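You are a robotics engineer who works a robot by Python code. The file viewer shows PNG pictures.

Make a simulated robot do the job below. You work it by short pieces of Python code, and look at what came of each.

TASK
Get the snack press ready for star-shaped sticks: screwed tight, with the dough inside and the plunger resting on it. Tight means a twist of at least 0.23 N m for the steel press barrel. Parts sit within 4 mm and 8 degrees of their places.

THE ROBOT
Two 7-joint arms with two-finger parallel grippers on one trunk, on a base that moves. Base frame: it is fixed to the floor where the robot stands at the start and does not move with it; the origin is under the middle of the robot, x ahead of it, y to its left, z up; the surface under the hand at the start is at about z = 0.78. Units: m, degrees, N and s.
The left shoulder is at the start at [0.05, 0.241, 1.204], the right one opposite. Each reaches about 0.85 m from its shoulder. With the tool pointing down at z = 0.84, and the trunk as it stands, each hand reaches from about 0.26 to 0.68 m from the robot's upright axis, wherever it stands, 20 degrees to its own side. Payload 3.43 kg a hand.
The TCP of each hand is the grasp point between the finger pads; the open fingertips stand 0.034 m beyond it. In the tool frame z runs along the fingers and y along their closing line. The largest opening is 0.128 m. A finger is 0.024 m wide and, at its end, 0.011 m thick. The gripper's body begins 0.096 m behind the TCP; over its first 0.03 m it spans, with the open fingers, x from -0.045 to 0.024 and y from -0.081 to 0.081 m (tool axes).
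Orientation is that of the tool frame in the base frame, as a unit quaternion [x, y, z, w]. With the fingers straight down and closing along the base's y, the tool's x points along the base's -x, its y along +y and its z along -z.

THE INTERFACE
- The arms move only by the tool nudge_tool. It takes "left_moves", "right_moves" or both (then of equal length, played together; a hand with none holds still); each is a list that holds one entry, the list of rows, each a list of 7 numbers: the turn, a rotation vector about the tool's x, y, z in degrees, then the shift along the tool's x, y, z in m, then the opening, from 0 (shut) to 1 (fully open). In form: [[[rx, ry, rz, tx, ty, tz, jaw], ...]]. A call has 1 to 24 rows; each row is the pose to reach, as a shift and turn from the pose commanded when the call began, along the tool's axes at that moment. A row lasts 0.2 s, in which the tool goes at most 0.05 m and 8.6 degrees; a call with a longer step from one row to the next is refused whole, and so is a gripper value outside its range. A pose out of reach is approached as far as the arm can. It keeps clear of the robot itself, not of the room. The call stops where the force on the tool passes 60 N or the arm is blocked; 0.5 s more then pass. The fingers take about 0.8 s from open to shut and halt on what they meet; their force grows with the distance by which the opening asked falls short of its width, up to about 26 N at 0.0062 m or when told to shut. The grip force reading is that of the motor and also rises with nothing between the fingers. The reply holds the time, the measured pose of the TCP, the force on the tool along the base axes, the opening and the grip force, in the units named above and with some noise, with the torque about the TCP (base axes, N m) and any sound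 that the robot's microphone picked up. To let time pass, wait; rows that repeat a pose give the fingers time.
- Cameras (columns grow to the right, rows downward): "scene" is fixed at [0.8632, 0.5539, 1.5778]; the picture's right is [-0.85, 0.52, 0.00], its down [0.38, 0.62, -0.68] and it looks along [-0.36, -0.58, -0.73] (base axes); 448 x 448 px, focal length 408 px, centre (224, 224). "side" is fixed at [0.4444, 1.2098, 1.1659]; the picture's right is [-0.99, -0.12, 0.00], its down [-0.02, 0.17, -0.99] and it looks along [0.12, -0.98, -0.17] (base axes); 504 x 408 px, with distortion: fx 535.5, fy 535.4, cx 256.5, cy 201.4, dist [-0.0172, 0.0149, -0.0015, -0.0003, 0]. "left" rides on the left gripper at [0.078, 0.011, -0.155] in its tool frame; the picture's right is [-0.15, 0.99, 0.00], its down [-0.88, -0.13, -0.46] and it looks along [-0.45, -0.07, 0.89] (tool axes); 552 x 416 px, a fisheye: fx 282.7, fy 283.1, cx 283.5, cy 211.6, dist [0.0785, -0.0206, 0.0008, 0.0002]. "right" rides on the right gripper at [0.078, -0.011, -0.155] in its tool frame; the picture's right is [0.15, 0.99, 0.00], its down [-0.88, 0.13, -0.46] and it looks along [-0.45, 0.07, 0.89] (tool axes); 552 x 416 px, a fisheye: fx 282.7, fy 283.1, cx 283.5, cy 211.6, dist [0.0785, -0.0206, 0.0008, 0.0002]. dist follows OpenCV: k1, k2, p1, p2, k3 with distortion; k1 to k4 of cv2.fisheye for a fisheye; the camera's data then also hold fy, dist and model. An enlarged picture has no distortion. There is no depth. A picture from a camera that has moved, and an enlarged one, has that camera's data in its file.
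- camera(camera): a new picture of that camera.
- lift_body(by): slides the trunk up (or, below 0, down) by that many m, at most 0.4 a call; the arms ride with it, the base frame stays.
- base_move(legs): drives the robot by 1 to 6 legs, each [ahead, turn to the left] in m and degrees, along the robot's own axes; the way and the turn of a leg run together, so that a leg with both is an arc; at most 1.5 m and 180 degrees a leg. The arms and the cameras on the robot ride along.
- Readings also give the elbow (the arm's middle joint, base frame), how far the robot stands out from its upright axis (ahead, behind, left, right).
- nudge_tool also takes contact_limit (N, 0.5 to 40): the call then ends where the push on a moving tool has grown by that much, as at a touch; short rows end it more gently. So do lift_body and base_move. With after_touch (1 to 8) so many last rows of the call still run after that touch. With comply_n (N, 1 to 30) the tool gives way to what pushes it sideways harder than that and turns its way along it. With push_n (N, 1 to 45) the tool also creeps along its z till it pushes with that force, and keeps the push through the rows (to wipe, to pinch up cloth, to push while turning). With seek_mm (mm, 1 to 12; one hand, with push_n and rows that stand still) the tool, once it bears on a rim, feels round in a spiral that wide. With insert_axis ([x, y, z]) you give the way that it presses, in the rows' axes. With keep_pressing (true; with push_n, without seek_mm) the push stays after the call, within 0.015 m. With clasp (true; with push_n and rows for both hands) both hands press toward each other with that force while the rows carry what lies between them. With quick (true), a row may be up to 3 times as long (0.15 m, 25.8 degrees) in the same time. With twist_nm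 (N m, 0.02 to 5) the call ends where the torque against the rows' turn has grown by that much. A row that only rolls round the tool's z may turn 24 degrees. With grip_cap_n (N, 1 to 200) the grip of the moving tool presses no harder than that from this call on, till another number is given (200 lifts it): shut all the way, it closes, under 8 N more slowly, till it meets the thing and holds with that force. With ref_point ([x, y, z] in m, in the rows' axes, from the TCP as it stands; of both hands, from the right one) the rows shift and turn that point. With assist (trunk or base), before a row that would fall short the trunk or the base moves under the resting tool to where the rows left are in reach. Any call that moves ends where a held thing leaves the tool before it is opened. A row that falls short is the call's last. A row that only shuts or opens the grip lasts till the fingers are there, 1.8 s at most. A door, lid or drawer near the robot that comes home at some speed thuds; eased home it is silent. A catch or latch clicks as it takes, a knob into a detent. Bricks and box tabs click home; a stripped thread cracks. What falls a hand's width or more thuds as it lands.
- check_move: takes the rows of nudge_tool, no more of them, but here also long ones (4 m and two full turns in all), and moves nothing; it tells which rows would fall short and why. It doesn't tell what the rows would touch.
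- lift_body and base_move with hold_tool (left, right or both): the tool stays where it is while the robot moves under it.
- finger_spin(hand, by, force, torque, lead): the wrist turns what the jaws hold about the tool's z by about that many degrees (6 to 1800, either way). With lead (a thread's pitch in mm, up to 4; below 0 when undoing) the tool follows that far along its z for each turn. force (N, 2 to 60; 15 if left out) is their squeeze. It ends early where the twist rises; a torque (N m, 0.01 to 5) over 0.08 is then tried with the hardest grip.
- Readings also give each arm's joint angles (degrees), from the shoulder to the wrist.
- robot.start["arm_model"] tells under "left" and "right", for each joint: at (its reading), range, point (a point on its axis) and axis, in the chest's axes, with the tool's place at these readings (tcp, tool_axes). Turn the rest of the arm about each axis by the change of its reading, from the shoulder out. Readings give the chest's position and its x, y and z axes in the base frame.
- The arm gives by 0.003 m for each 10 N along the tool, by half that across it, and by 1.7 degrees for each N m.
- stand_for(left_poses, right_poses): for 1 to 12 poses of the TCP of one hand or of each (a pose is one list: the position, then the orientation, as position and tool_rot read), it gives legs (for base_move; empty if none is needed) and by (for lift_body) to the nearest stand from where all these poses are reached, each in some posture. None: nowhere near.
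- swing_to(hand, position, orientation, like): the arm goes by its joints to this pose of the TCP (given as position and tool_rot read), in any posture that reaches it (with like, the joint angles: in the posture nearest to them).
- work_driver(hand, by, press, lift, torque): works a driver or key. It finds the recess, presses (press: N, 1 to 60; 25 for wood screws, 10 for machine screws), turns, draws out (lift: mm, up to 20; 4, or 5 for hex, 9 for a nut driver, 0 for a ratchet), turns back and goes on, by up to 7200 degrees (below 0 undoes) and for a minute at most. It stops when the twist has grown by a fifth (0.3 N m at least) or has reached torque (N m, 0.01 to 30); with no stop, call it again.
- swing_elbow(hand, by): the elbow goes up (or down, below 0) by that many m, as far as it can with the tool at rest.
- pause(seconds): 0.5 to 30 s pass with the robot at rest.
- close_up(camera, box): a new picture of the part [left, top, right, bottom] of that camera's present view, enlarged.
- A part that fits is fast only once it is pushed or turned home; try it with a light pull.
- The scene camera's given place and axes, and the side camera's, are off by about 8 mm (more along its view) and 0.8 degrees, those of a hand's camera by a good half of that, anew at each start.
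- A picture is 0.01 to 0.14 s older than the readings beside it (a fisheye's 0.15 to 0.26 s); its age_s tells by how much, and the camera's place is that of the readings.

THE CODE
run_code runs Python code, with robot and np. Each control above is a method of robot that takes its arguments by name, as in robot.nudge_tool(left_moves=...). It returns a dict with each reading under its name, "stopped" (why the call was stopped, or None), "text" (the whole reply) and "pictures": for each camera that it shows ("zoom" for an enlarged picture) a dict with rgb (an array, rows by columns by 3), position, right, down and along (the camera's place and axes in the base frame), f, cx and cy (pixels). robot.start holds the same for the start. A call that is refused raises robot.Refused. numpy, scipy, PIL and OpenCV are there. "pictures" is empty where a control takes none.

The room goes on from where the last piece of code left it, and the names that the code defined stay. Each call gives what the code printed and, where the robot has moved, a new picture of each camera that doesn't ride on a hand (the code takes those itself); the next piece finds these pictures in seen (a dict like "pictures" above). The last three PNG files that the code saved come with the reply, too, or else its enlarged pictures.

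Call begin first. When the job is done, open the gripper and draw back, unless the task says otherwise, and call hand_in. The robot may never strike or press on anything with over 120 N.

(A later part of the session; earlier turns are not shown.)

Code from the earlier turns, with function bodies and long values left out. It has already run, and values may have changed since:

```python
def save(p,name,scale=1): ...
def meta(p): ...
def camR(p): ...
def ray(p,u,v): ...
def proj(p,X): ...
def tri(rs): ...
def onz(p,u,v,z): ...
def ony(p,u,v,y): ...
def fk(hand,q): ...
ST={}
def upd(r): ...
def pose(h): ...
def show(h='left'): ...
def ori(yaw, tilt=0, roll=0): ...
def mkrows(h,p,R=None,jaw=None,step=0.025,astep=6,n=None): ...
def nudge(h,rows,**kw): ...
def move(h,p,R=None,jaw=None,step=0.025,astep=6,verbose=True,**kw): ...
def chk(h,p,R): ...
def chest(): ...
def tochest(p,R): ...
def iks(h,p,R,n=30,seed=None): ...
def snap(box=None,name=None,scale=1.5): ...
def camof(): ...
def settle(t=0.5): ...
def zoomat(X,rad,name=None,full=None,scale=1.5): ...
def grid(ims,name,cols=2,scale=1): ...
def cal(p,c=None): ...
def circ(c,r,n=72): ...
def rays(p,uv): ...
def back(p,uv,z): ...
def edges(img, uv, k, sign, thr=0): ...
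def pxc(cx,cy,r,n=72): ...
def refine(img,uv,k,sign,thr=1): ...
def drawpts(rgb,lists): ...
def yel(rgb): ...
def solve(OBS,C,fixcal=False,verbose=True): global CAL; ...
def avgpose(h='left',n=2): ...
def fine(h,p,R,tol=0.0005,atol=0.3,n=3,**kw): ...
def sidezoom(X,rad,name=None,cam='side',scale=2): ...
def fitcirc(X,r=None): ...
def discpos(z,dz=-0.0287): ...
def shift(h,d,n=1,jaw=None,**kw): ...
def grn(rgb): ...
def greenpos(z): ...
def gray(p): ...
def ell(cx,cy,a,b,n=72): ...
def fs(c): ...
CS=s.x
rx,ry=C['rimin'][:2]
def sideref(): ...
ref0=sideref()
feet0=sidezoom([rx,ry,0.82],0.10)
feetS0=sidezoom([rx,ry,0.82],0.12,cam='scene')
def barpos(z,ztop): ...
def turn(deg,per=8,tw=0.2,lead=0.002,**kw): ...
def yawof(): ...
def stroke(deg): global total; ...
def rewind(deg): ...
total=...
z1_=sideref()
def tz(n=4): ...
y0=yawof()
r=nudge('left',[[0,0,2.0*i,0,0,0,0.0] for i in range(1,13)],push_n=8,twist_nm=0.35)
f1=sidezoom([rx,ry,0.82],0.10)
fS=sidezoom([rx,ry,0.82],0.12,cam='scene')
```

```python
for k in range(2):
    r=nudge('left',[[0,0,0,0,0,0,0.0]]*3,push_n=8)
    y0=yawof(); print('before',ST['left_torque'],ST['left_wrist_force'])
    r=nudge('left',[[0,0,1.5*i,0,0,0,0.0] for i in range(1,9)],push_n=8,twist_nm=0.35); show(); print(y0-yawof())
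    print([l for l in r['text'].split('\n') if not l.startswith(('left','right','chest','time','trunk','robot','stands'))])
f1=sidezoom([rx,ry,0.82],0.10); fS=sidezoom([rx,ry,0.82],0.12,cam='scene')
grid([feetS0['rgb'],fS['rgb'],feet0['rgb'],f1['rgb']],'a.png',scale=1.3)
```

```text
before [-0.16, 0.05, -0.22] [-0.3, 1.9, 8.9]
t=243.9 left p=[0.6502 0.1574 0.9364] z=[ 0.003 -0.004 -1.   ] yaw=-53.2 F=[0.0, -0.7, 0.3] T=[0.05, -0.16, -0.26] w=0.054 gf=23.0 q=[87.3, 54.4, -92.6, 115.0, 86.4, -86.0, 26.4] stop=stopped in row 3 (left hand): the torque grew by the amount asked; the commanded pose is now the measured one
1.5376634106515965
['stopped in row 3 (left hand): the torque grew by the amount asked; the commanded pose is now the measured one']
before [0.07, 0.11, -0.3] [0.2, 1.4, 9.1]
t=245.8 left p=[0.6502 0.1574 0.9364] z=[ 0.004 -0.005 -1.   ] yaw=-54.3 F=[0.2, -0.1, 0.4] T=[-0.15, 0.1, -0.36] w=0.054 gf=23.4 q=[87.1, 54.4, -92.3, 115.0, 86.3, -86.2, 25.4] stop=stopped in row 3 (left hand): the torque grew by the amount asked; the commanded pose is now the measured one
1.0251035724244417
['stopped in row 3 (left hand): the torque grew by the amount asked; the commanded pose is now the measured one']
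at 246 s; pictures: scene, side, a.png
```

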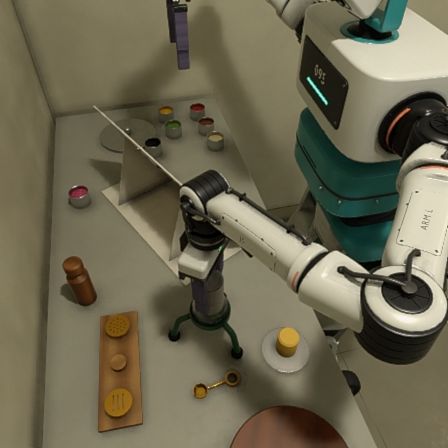

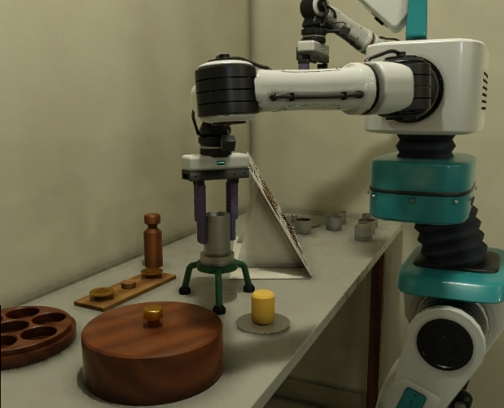

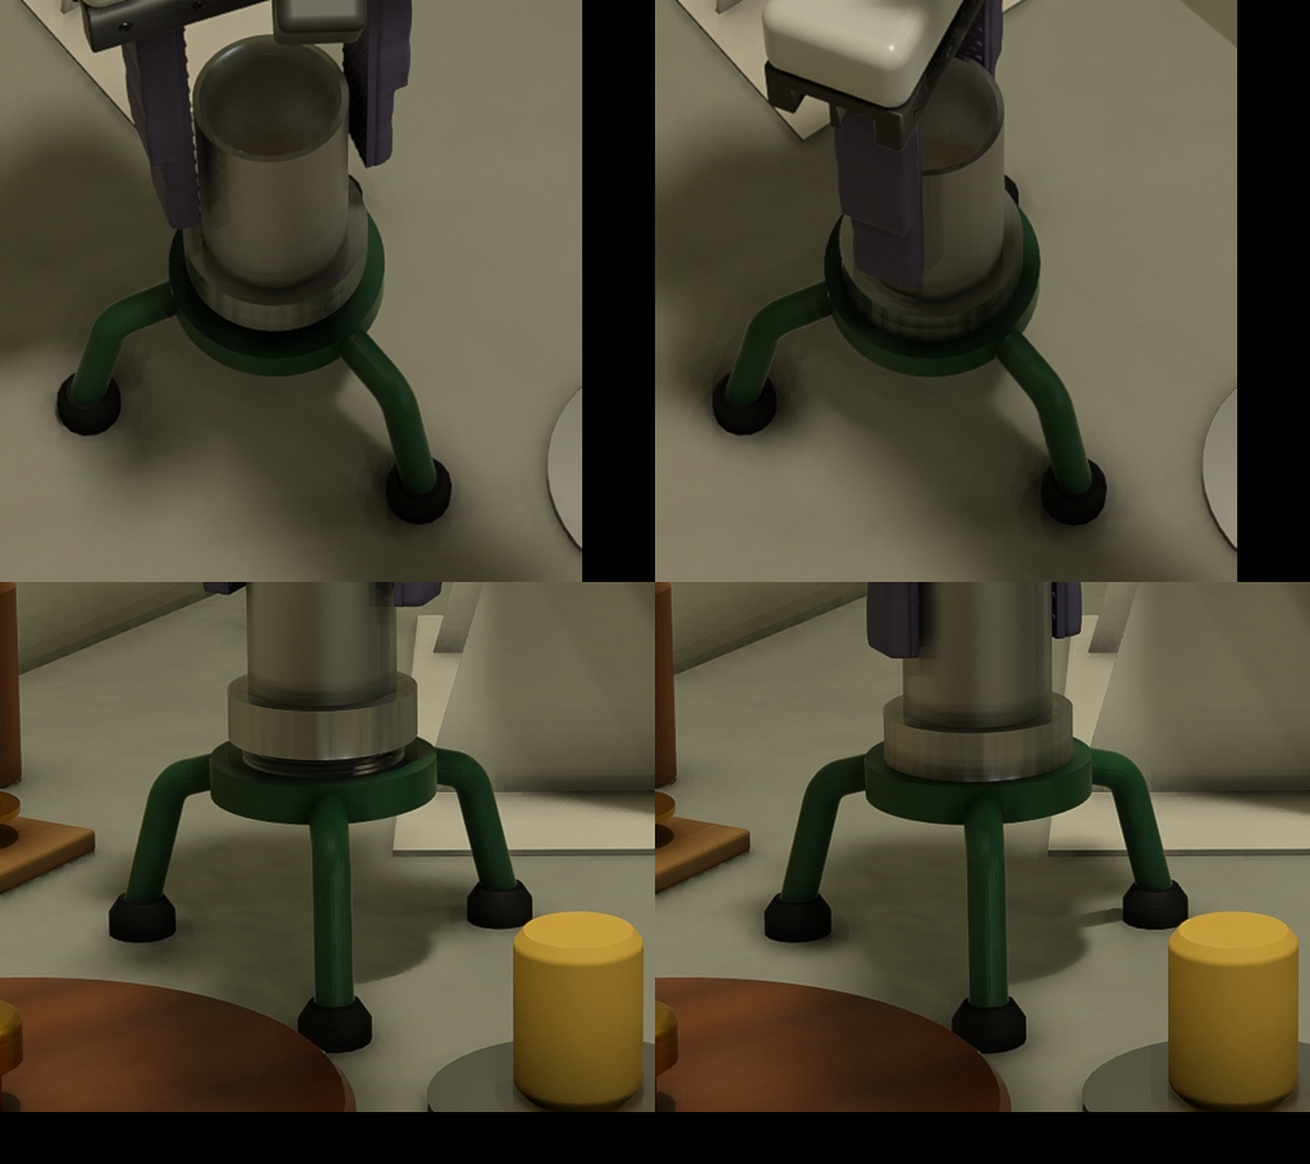

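```python
nudge('left',[[0,0,0,0,0,0,0.063/0.128]]); show()
move('left',[0.6495,0.158,0.942],ori(-55),step=0.004)
nudge('left',[[0,0,0,0,0,0,0.0]]); show()
print('base',tz(3))
for k in range(8):
    y0=yawof()
    r=nudge('left',[[0,0,1.0*i,0,0,0,0.0] for i in range(1,3)],push_n=6); show()
    t0=ST['left_torque'][2]; v=tz(2); print('   turned',round(y0-yawof(),1),t0,v)
    if np.mean([t0]+v)>0.33: break
f1=sidezoom([rx,ry,0.82],0.10); fS=sidezoom([rx,ry,0.82],0.12,cam='scene')
grid([feetS0['rgb'],fS['rgb'],feet0['rgb'],f1['rgb']],'a.png',scale=1.3)
```

```text
t=246.5 left p=[0.6502 0.1574 0.9365] z=[ 0.004 -0.004 -1.   ] yaw=-53.5 F=[-0.2, -0.3, 0.1] T=[-0.03, 0.01, -0.02] w=0.0629 gf=0.1 q=[87.0, 54.4, -92.3, 115.0, 86.3, -86.2, 26.1] stop=None
t=247.4 left p=[0.6493 0.1573 0.9418] z=[-0.003 -0.001 -1.   ] yaw=-54.9 F=[0.1, 0.7, 0.2] T=[-0.02, 0.01, 0.0] w=0.0629 gf=0.0 q=[87.6, 54.2, -91.8, 114.5, 87.4, -87.1, 24.5] stop=None
t=248.5 left p=[0.6488 0.157  0.9421] z=[-0.002  0.001 -1.   ] yaw=-54.8 F=[-0.9, -2.8, 0.1] T=[0.06, 0.03, 0.05] w=0.0539 gf=25.7 q=[87.6, 54.2, -91.9, 114.7, 87.3, -87.2, 24.8] stop=None
base [0.03, 0.06, 0.01]
t=250.7 left p=[0.6487 0.1581 0.9422] z=[ 0.001  0.002 -1.   ] yaw=-56.1 F=[-2.8, -1.3, 7.6] T=[0.1, 0.13, 0.43] w=0.0539 gf=25.9 q=[87.5, 54.2, -91.8, 114.5, 87.2, -87.2, 23.5] stop=None
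   turned 1.3 0.43 [0.42, 0.42]
at 252 s; pictures: scene, side, a.png
```

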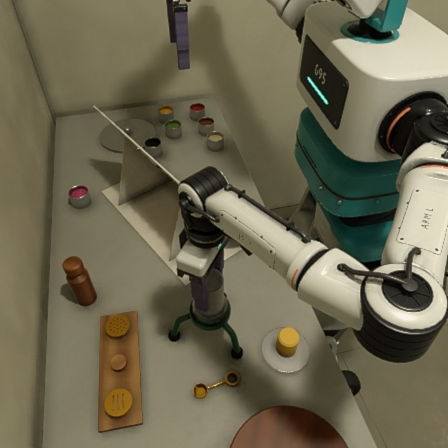

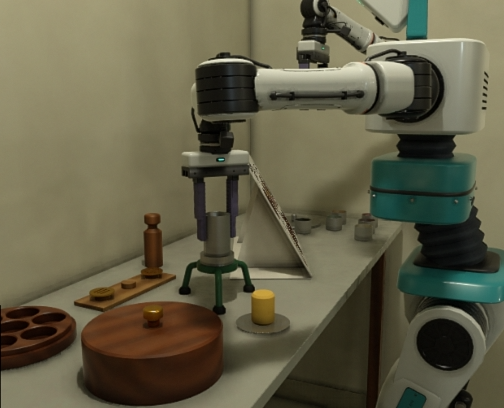

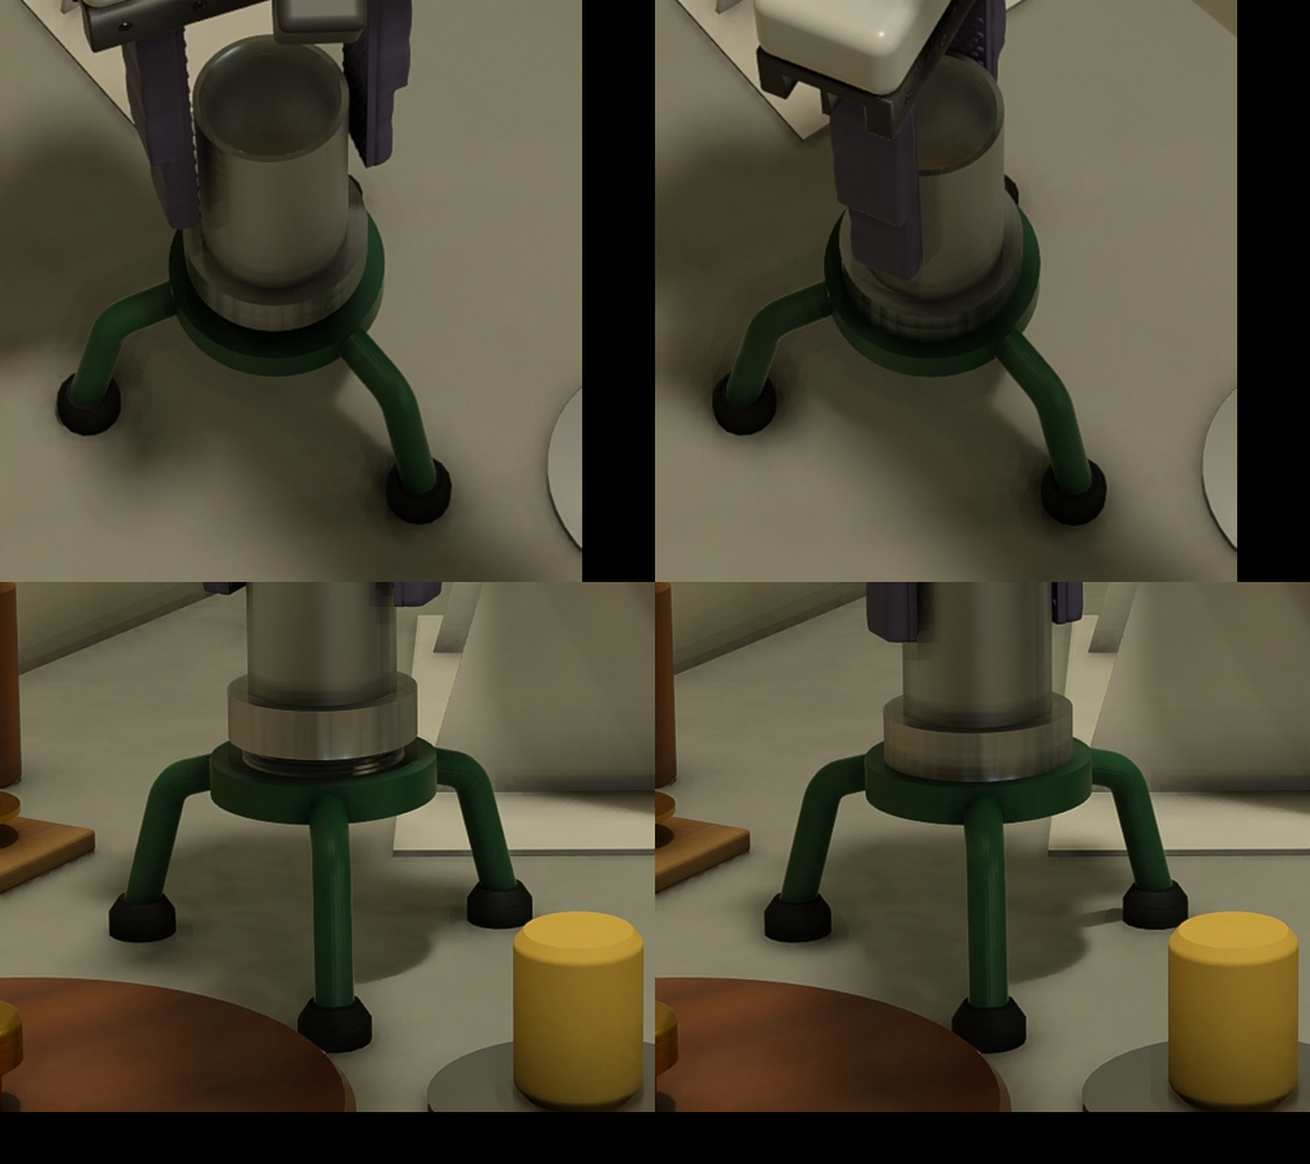

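```python
r=nudge('left',[[0,0,0,0,0,0,0.075/0.128]]); show()
shift('left',[0,0,0.075],8); show()
move('left',[0.68,0.13,1.02],ori(-55),jaw=0.8); settle()
fB,zB=zoomat([rx,ry,0.93],0.05,'a.png')
DO=np.array([0.5415,0.283,0.839])
for p,y in [([0.56,0.27,1.02],-100),([0.555,0.27,0.92],-100),([0.5415,0.283,0.855],-100)]: chk('left',p,ori(y))
```

```text
t=252.9 left p=[0.6487 0.1581 0.9423] z=[ 0.001  0.002 -1.   ] yaw=-56.1 F=[-0.1, -0.2, 0.3] T=[0.02, 0.01, 0.02] w=0.0749 gf=0.1 q=[87.5, 54.2, -91.7, 114.7, 87.2, -87.3, 23.6] stop=None
t=254.9 left p=[0.6508 0.1582 1.0144] z=[-0.001  0.003 -1.   ] yaw=-57.0 F=[0.5, 0.7, 0.5] T=[0.0, -0.01, -0.03] w=0.0749 gf=0.0 q=[94.1, 54.0, -86.0, 114.2, 95.2, -95.7, 22.5] stop=None
t=255.8 left p=[0.6801 0.1304 1.0194] z=[-0.005  0.003 -1.   ] yaw=-55.1 F=[0.0, 0.0, 0.3] T=[0.01, 0.01, 0.0] w=0.1022 gf=0.1 q=[95.7, 47.1, -87.6, 104.6, 95.6, -95.6, 21.7] stop=None
every row is in reach
every row is in reach
every row is in reach
at 256 s; pictures: scene, side, a.png
```

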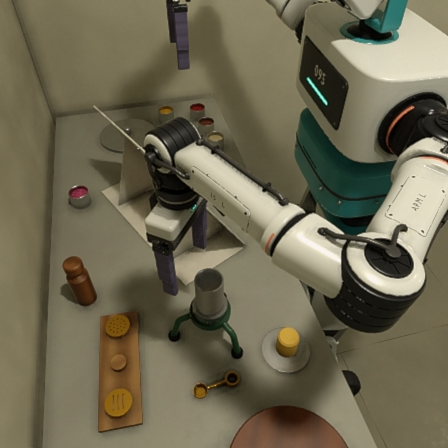

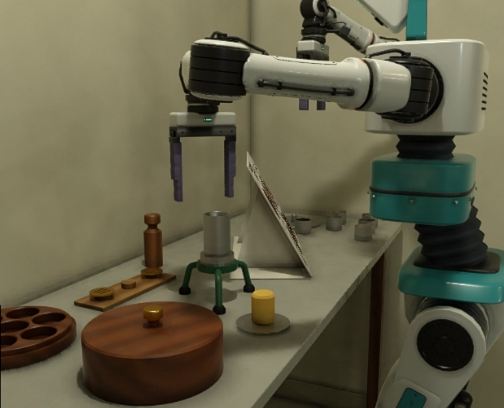

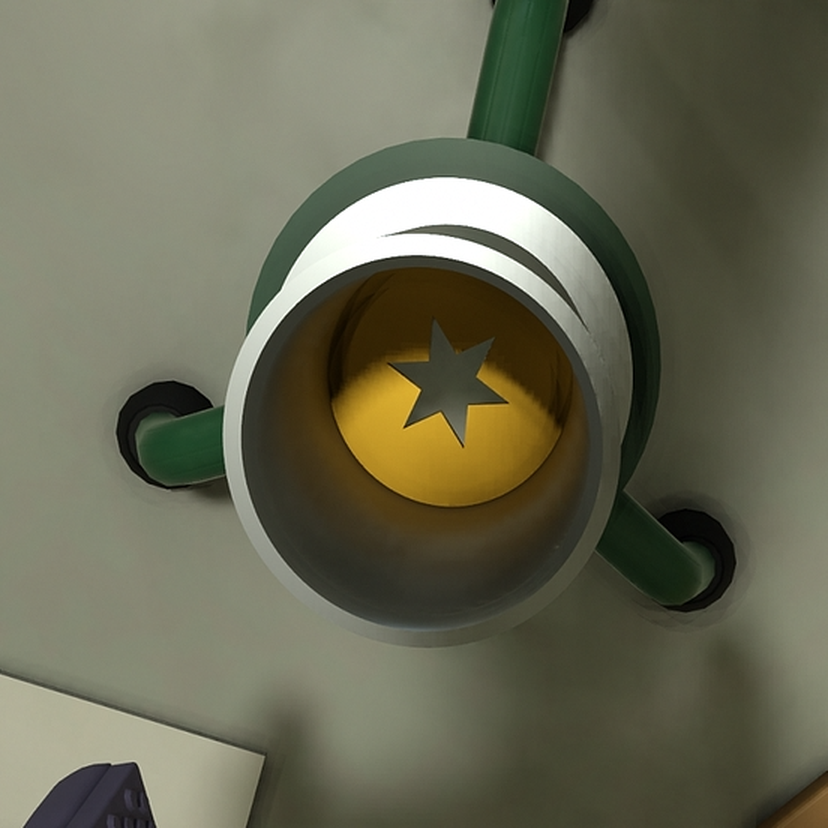

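```python
move('left',[0.56,0.27,1.02],ori(-100))
dviews=[]
for p,y in [([0.555,0.27,0.92],-100),([0.56,0.28,0.92],-150)]:
    move('left',p,ori(y),step=0.015); settle()
    dviews.append(zoomat(DO-[0,0,0.01],0.045))
grid([v[1]['rgb'] for v in dviews],'a.png')
zd=sidezoom(DO-[0,0,0.025],0.05,'b.png')
```

```text
t=258.3 left p=[0.5589 0.2676 1.0207] z=[-0.    -0.006 -1.   ] yaw=-100.0 F=[0.0, -0.9, 0.6] T=[0.02, 0.02, -0.01] w=0.1022 gf=0.0 q=[94.2, 81.7, -80.7, 138.5, 100.7, -98.1, -23.3] stop=None
t=260.2 left p=[0.555  0.2719 0.9203] z=[-0.002 -0.004 -1.   ] yaw=-99.8 F=[-0.8, 0.5, -0.4] T=[-0.01, 0.0, -0.02] w=0.1022 gf=0.1 q=[79.2, 83.2, -90.4, 139.6, 80.8, -83.6, -24.0] stop=None
t=262.8 left p=[0.5604 0.2796 0.9188] z=[ 0.  0. -1.] yaw=-150.1 F=[-0.7, -0.1, 0.5] T=[0.01, 0.02, -0.01] w=0.1022 gf=0.1 q=[78.8, 84.2, -91.1, 138.5, 80.1, -82.9, -76.2] stop=None
at 263 s; pictures: scene, side, a.png, b.png
```

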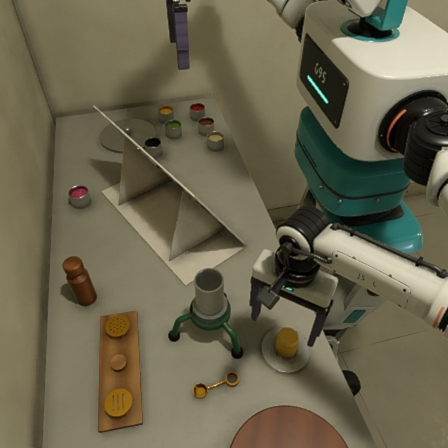

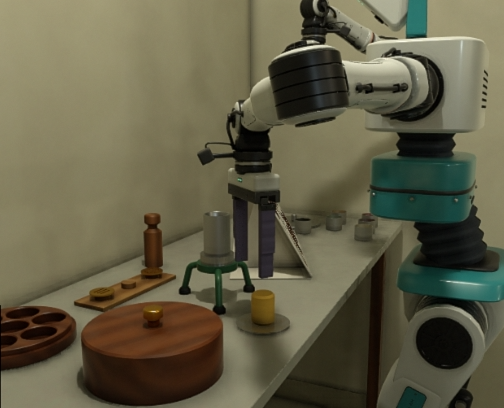

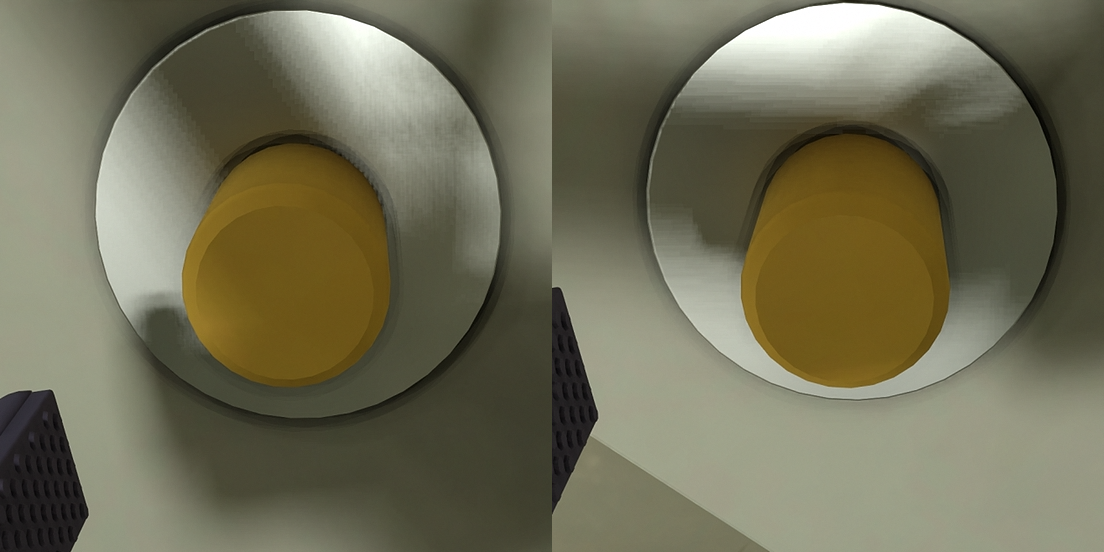

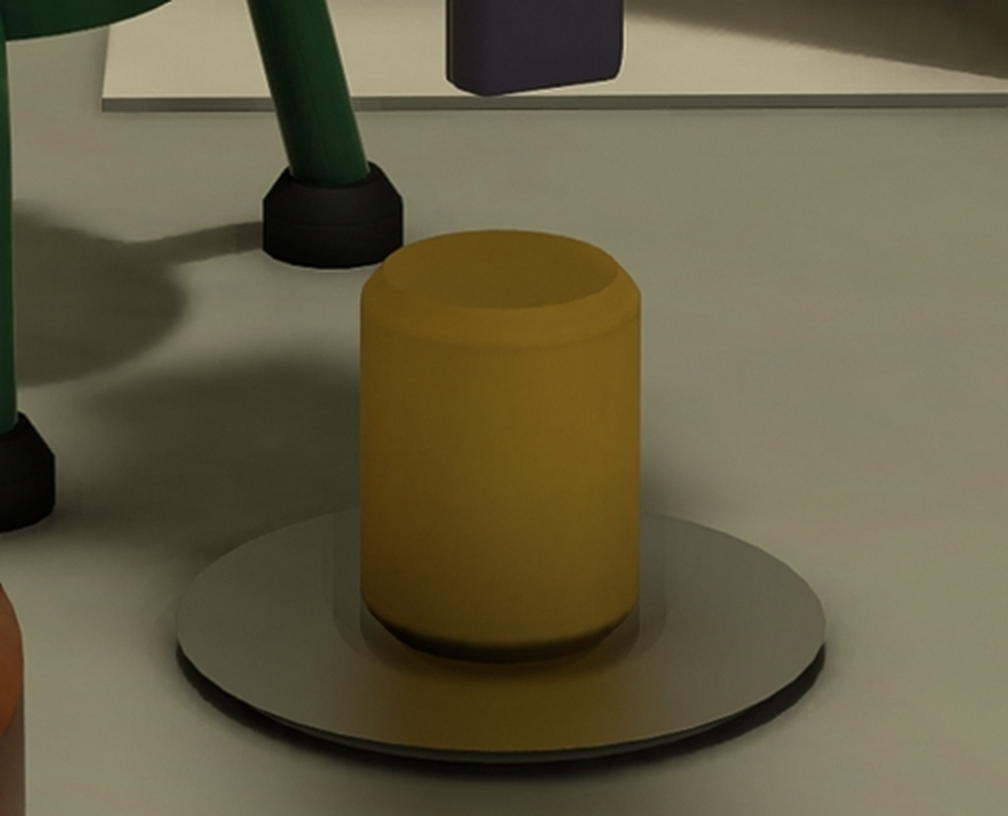

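```python
X,res=tri([ray(cal(dviews[0][1]),284.5,292),ray(cal(dviews[1][1]),293,300),ray(cal(zd,CS),501/2,269/2)]); print(X,res)
DO=X
a=ony(cal(zd,CS),361/2,400/2,X[1]); b=ony(cal(zd,CS),641/2,400/2,X[1]); print('dia',a,b,np.linalg.norm(a-b))
print('bottom',ony(cal(zd,CS),501/2,662/2,X[1]+0.0175),'chamfer',ony(cal(zd,CS),501/2,347/2,X[1]+0.021))
zt=sideref(); 
for u,v in [(500,176)]: print('barrel top',ony(cal(zt,CS),u/2,v/2,ry+0.027))
a,b,e,e2=barpos(zB,0.9605); print(a,b)
save({'rgb':drawpts(zB['rgb'],[e,e2,proj(cal(zB),circ([rx,ry,0.874],0.023,36))])},'a.png',1.5); save(zt,'b.png',2)
```

```text
[0.5407 0.2829 0.8397] [0.0007, 0.0005, 0.0003]
dia [0.5625 0.2829 0.8179] [0.5194 0.2829 0.8199] 0.0430927965155386
bottom [0.5389 0.3004 0.7839] chamfer [0.5388 0.3039 0.835 ]
barrel top [0.6436 0.1849 0.9602]
[0.6488 0.1572 0.0278] [0.6487 0.1573 0.0252]
at 263 s; pictures: a.png, b.png
```

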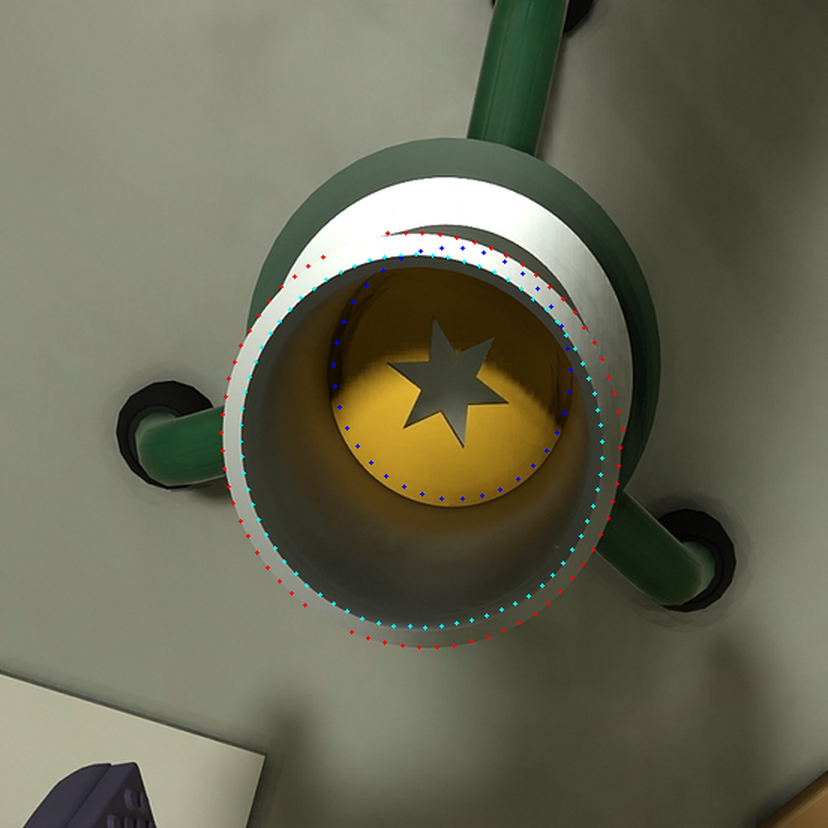

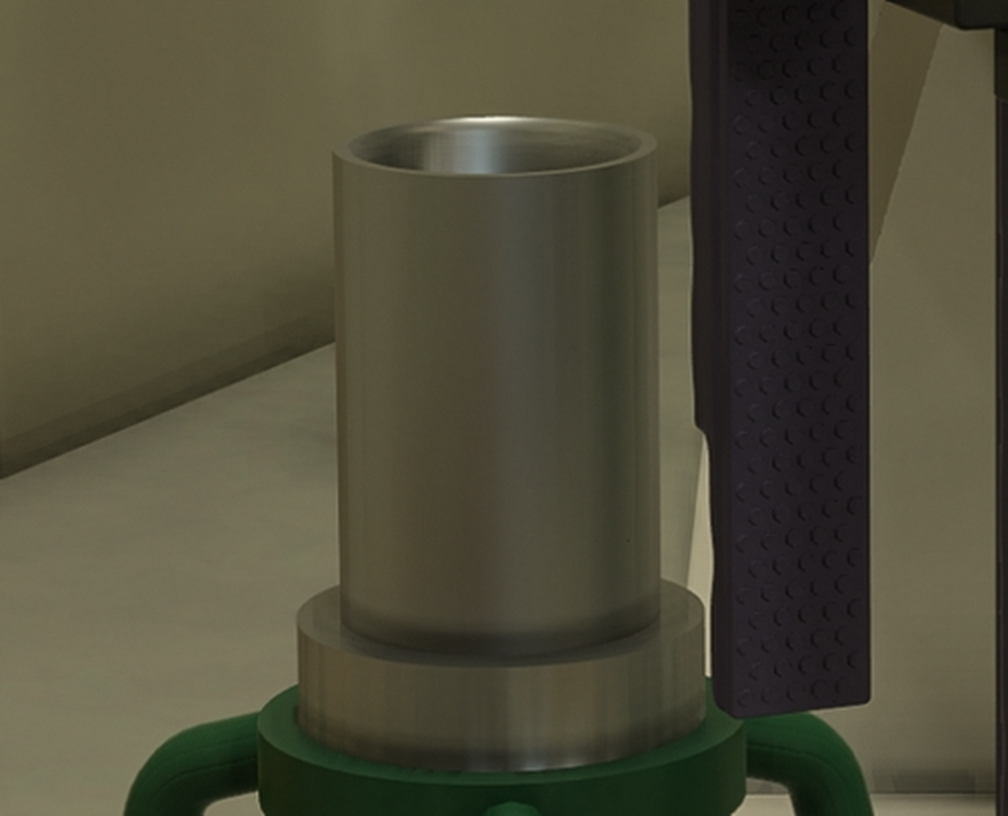

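```python
dx,dy=DO[:2]; YD=-105
move('left',[dx,dy,0.895],ori(YD),jaw=0.5,step=0.015)
move('left',[dx,dy,0.8565],ori(YD),step=0.005,contact_limit=4)
settle(); show()
zd=sidezoom(DO-[0,0,0.015],0.05)
nudge('left',[[0,0,0,0,0,0,0.052/0.128]])
r=nudge('left',[[0,0,0,0,0,0,0.0]],grip_cap_n=7); settle(1); show()
zd2=sidezoom(DO-[0,0,0.015],0.05)
f,z=zoomat(DO-[0,0,0.01],0.045,'b.png')
grid([zd['rgb'],zd2['rgb']],'a.png',scale=1.4)
```

```text
t=265.4 left p=[0.5402 0.2835 0.8941] z=[ 0.     0.003 -1.   ] yaw=-105.3 F=[0.6, 0.1, -1.1] T=[-0.02, 0.0, 0.0] w=0.064 gf=0.2 q=[72.7, 85.6, -91.8, 141.3, 73.9, -79.3, -29.0] stop=None
t=267.3 left p=[0.54   0.2823 0.8581] z=[ 0.002  0.001 -1.   ] yaw=-104.8 F=[-0.3, 0.7, 0.5] T=[0.02, -0.01, 0.0] w=0.064 gf=0.0 q=[67.5, 83.2, -95.2, 138.4, 67.0, -74.3, -27.3] stop=None
t=267.8 left p=[0.5399 0.2822 0.8583] z=[ 0.002  0.001 -1.   ] yaw=-104.8 F=[-0.3, -0.7, 0.7] T=[0.02, 0.01, 0.02] w=0.064 gf=0.0 q=[67.6, 83.2, -95.1, 138.4, 67.1, -74.3, -27.3] stop=None
t=270.8 left p=[0.5399 0.2821 0.8583] z=[ 0.002  0.001 -1.   ] yaw=-104.8 F=[-1.1, 0.4, 2.6] T=[0.01, 0.03, 0.02] w=0.0417 gf=7.4 q=[67.6, 83.1, -95.1, 138.3, 67.1, -74.3, -27.3] stop=None
at 271 s; pictures: scene, side, b.png, a.png
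```

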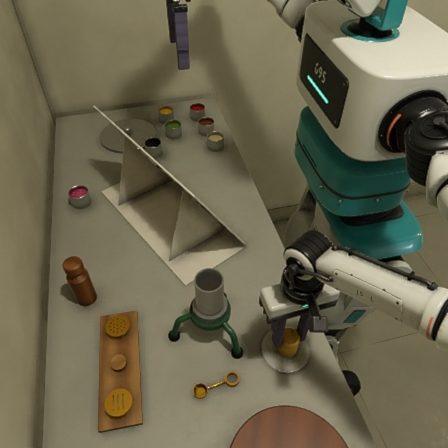

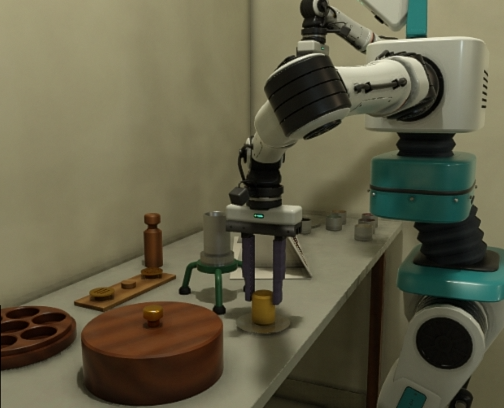

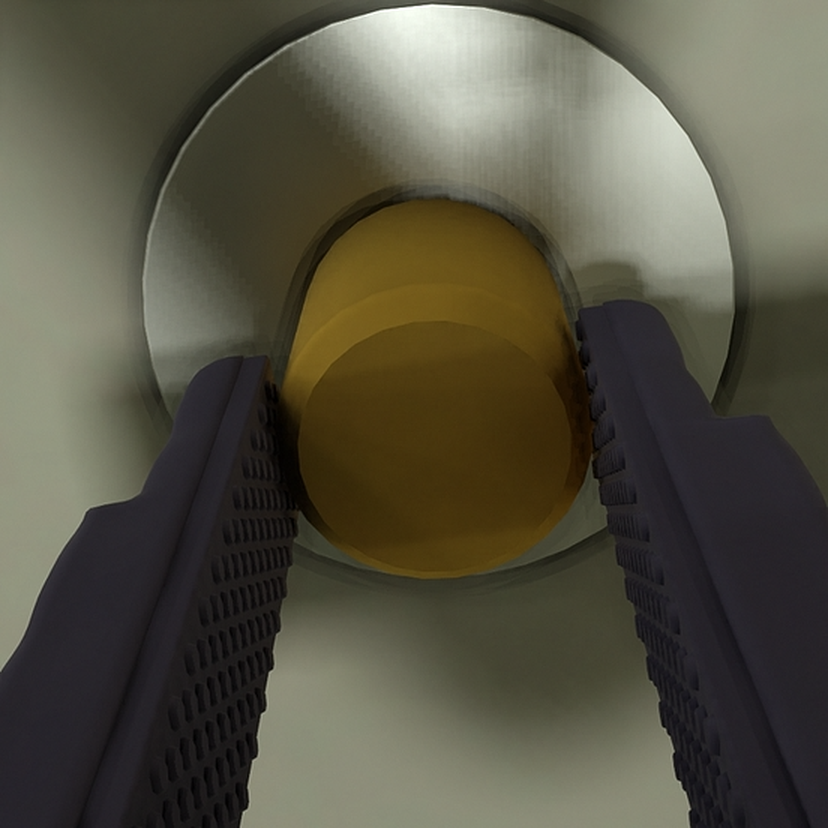

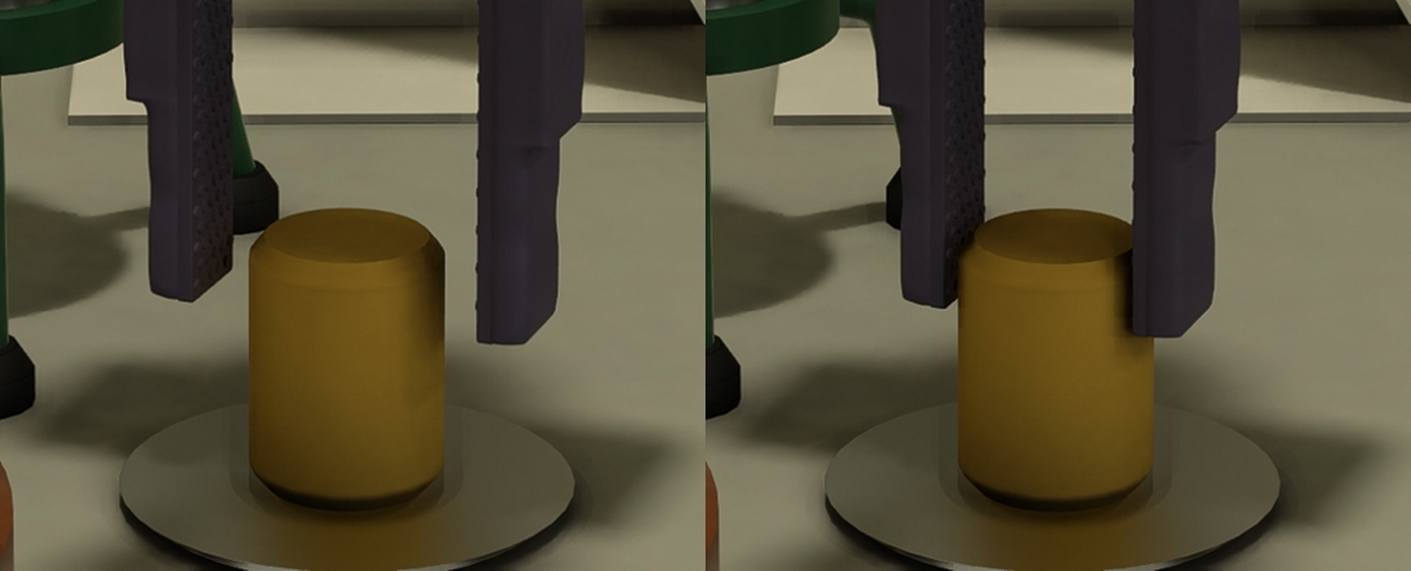

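```python
shift('left',[0,0,0.012],3); show()
za=sidezoom(DO-[0,0,0.015],0.05); settle(2); show(); zb=sidezoom(DO-[0,0,0.015],0.05)
grid([za['rgb'],zb['rgb']],'a.png',scale=1.4)
chk('left',[dx,dy,1.05],ori(YD)); chk('left',[rx,ry,1.05],ori(YD))
```

```text
t=271.7 left p=[0.5416 0.2821 0.8705] z=[ 0.003 -0.    -1.   ] yaw=-104.8 F=[-0.4, -0.9, -1.5] T=[0.0, 0.01, 0.01] w=0.0417 gf=7.5 q=[68.8, 83.9, -93.6, 139.4, 69.3, -76.0, -27.7] stop=None
t=273.7 left p=[0.5416 0.2822 0.8701] z=[ 0.002  0.001 -1.   ] yaw=-104.8 F=[0.1, -1.1, -1.0] T=[0.02, -0.01, 0.01] w=0.0417 gf=7.8 q=[68.8, 83.9, -93.7, 139.3, 69.2, -76.0, -27.7] stop=None
every row is in reach
every row is in reach
at 274 s; pictures: scene, side, a.png
```

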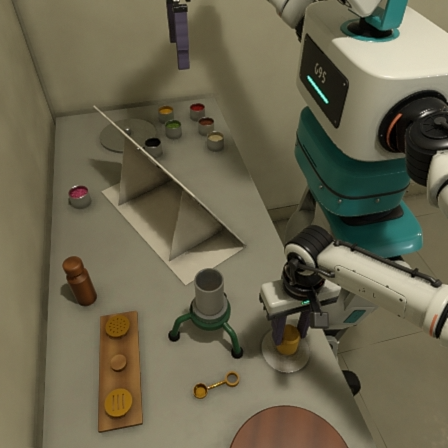

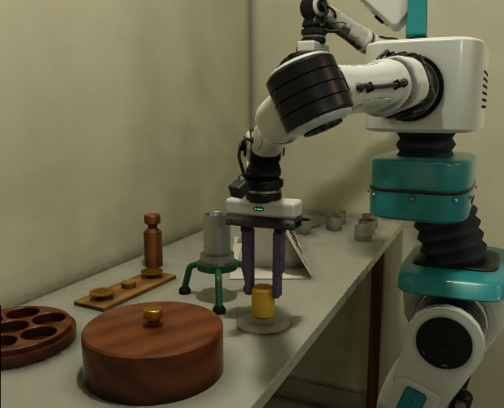

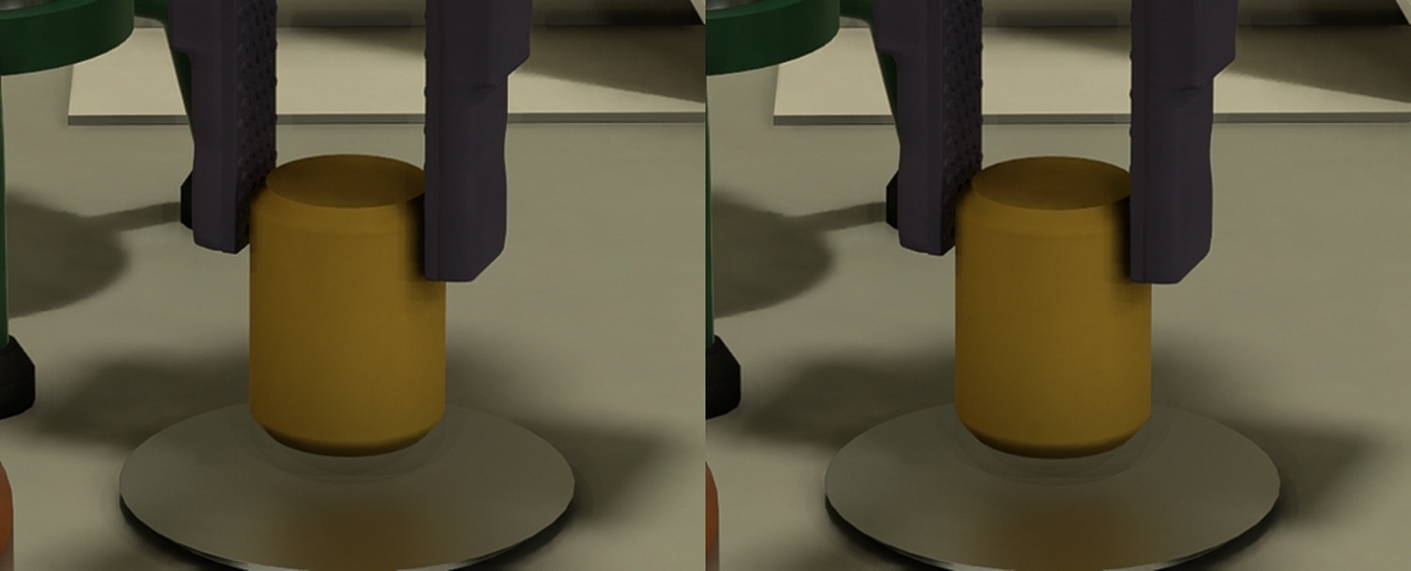

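```python
rx,ry=0.6491,0.1577
move('left',[dx+0.015,dy-0.005,1.055],ori(YD),step=0.015)
move('left',[rx,ry,1.052],ori(YD),step=0.012)
move('left',[rx,ry,1.040],ori(YD),step=0.004,contact_limit=3)
settle(); show()
zs=sidezoom([rx,ry,0.975],0.05,'a.png')
zc=sidezoom([rx,ry,0.97],0.05,'b.png',cam='scene')
f,z=zoomat([rx,ry,0.98],0.05,'c.png',scale=1.5)
```

```text
t=276.7 left p=[0.5569 0.2793 1.0542] z=[ 0.003 -0.    -1.   ] yaw=-104.8 F=[-0.1, -0.5, -1.3] T=[0.0, -0.04, 0.02] w=0.0417 gf=7.1 q=[89.8, 82.5, -68.7, 137.6, 105.8, -104.1, -28.8] stop=None
t=279.7 left p=[0.6487 0.1554 1.0514] z=[-0.006 -0.002 -1.   ] yaw=-105.3 F=[-0.1, -1.1, -1.2] T=[0.01, 0.0, 0.01] w=0.0417 gf=7.7 q=[89.9, 52.4, -75.3, 113.4, 96.2, -103.2, -24.7] stop=None
t=280.7 left p=[0.648  0.1578 1.0401] z=[ 0.002  0.004 -1.   ] yaw=-104.8 F=[0.1, 0.1, -0.8] T=[-0.01, 0.0, 0.01] w=0.0417 gf=7.4 q=[88.7, 52.9, -76.0, 114.1, 94.6, -102.3, -24.2] stop=None
t=281.2 left p=[0.6478 0.158  1.0403] z=[ 0.002  0.004 -1.   ] yaw=-104.8 F=[0.1, 0.2, -0.9] T=[-0.02, 0.01, -0.04] w=0.0417 gf=8.3 q=[88.7, 52.9, -76.0, 114.2, 94.7, -102.4, -24.2] stop=None
at 281 s; pictures: scene, side, a.png, b.png, c.png
```

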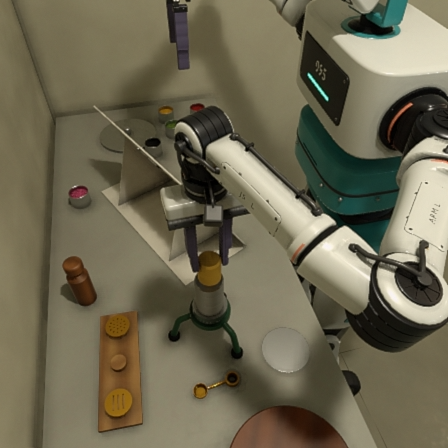

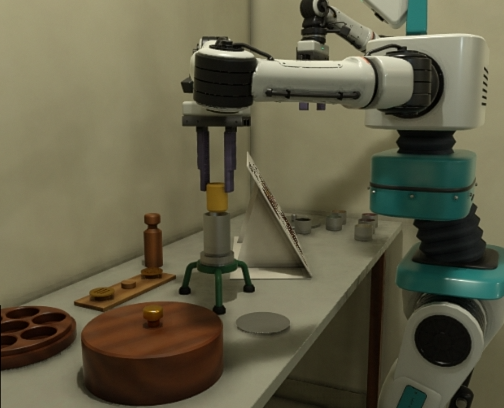

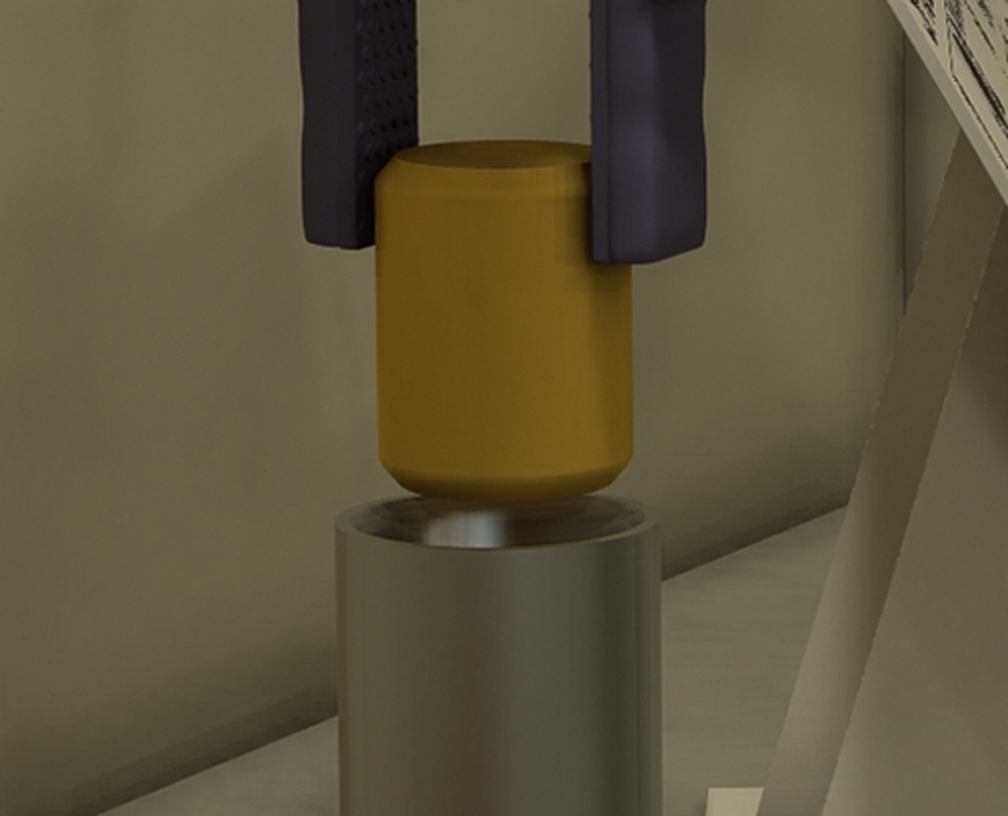

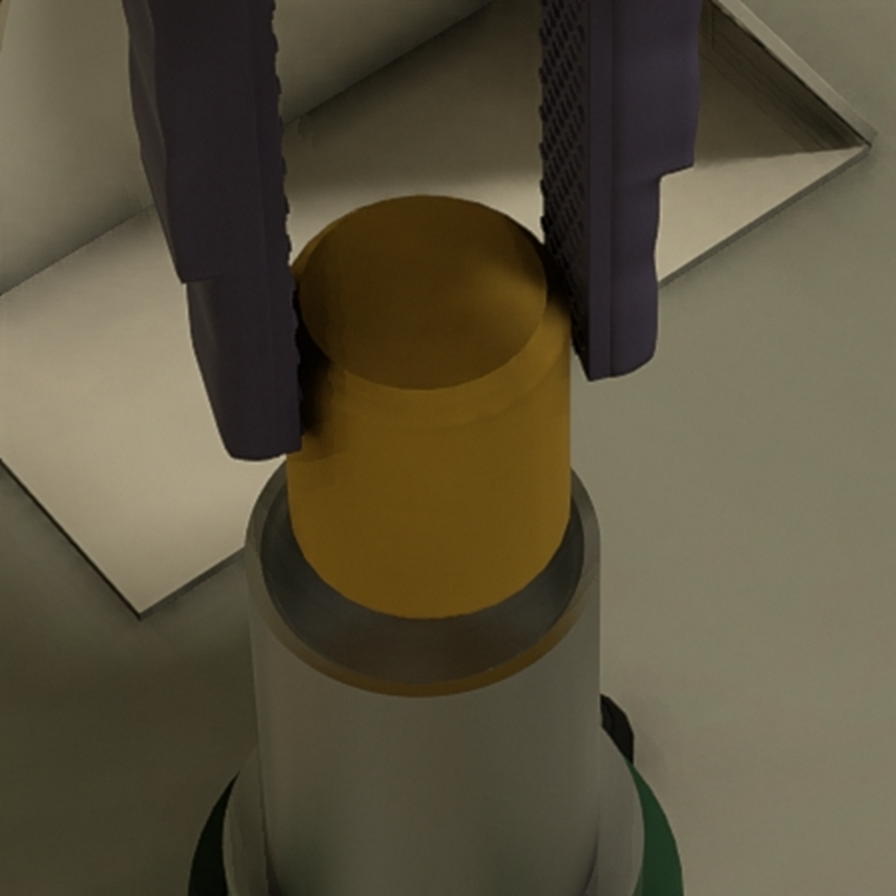

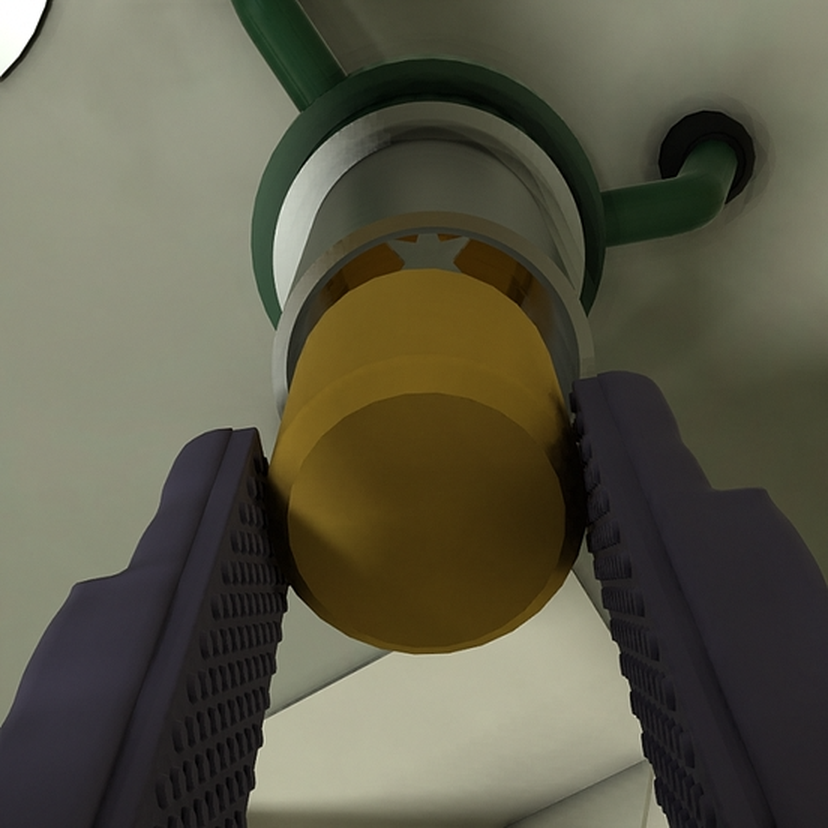

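```python
shift('left',[0.0013,0.0003,0],2)
p,R=pose('left')
r=shift('left',[0,0,0.9965-p[2]],16,contact_limit=3); show()
settle(); show()
zs=sidezoom([rx,ry,0.975],0.05,'a.png')
f,z=zoomat([rx,ry,0.965],0.05,'c.png',scale=1.5)
```

```text
t=285.6 left p=[0.6475 0.1584 0.9962] z=[-0.001  0.004 -1.   ] yaw=-104.8 F=[0.0, -0.1, -1.3] T=[0.03, 0.03, -0.01] w=0.0417 gf=7.7 q=[83.7, 53.9, -78.2, 115.3, 89.4, -97.8, -24.8] stop=None
t=286.1 left p=[0.6475 0.1585 0.9959] z=[-0.001  0.004 -1.   ] yaw=-104.8 F=[0.0, -0.7, -0.1] T=[0.02, -0.01, -0.01] w=0.0417 gf=7.1 q=[83.6, 53.9, -78.2, 115.3, 89.4, -97.8, -24.8] stop=None
at 286 s; pictures: scene, side, a.png, c.png
```

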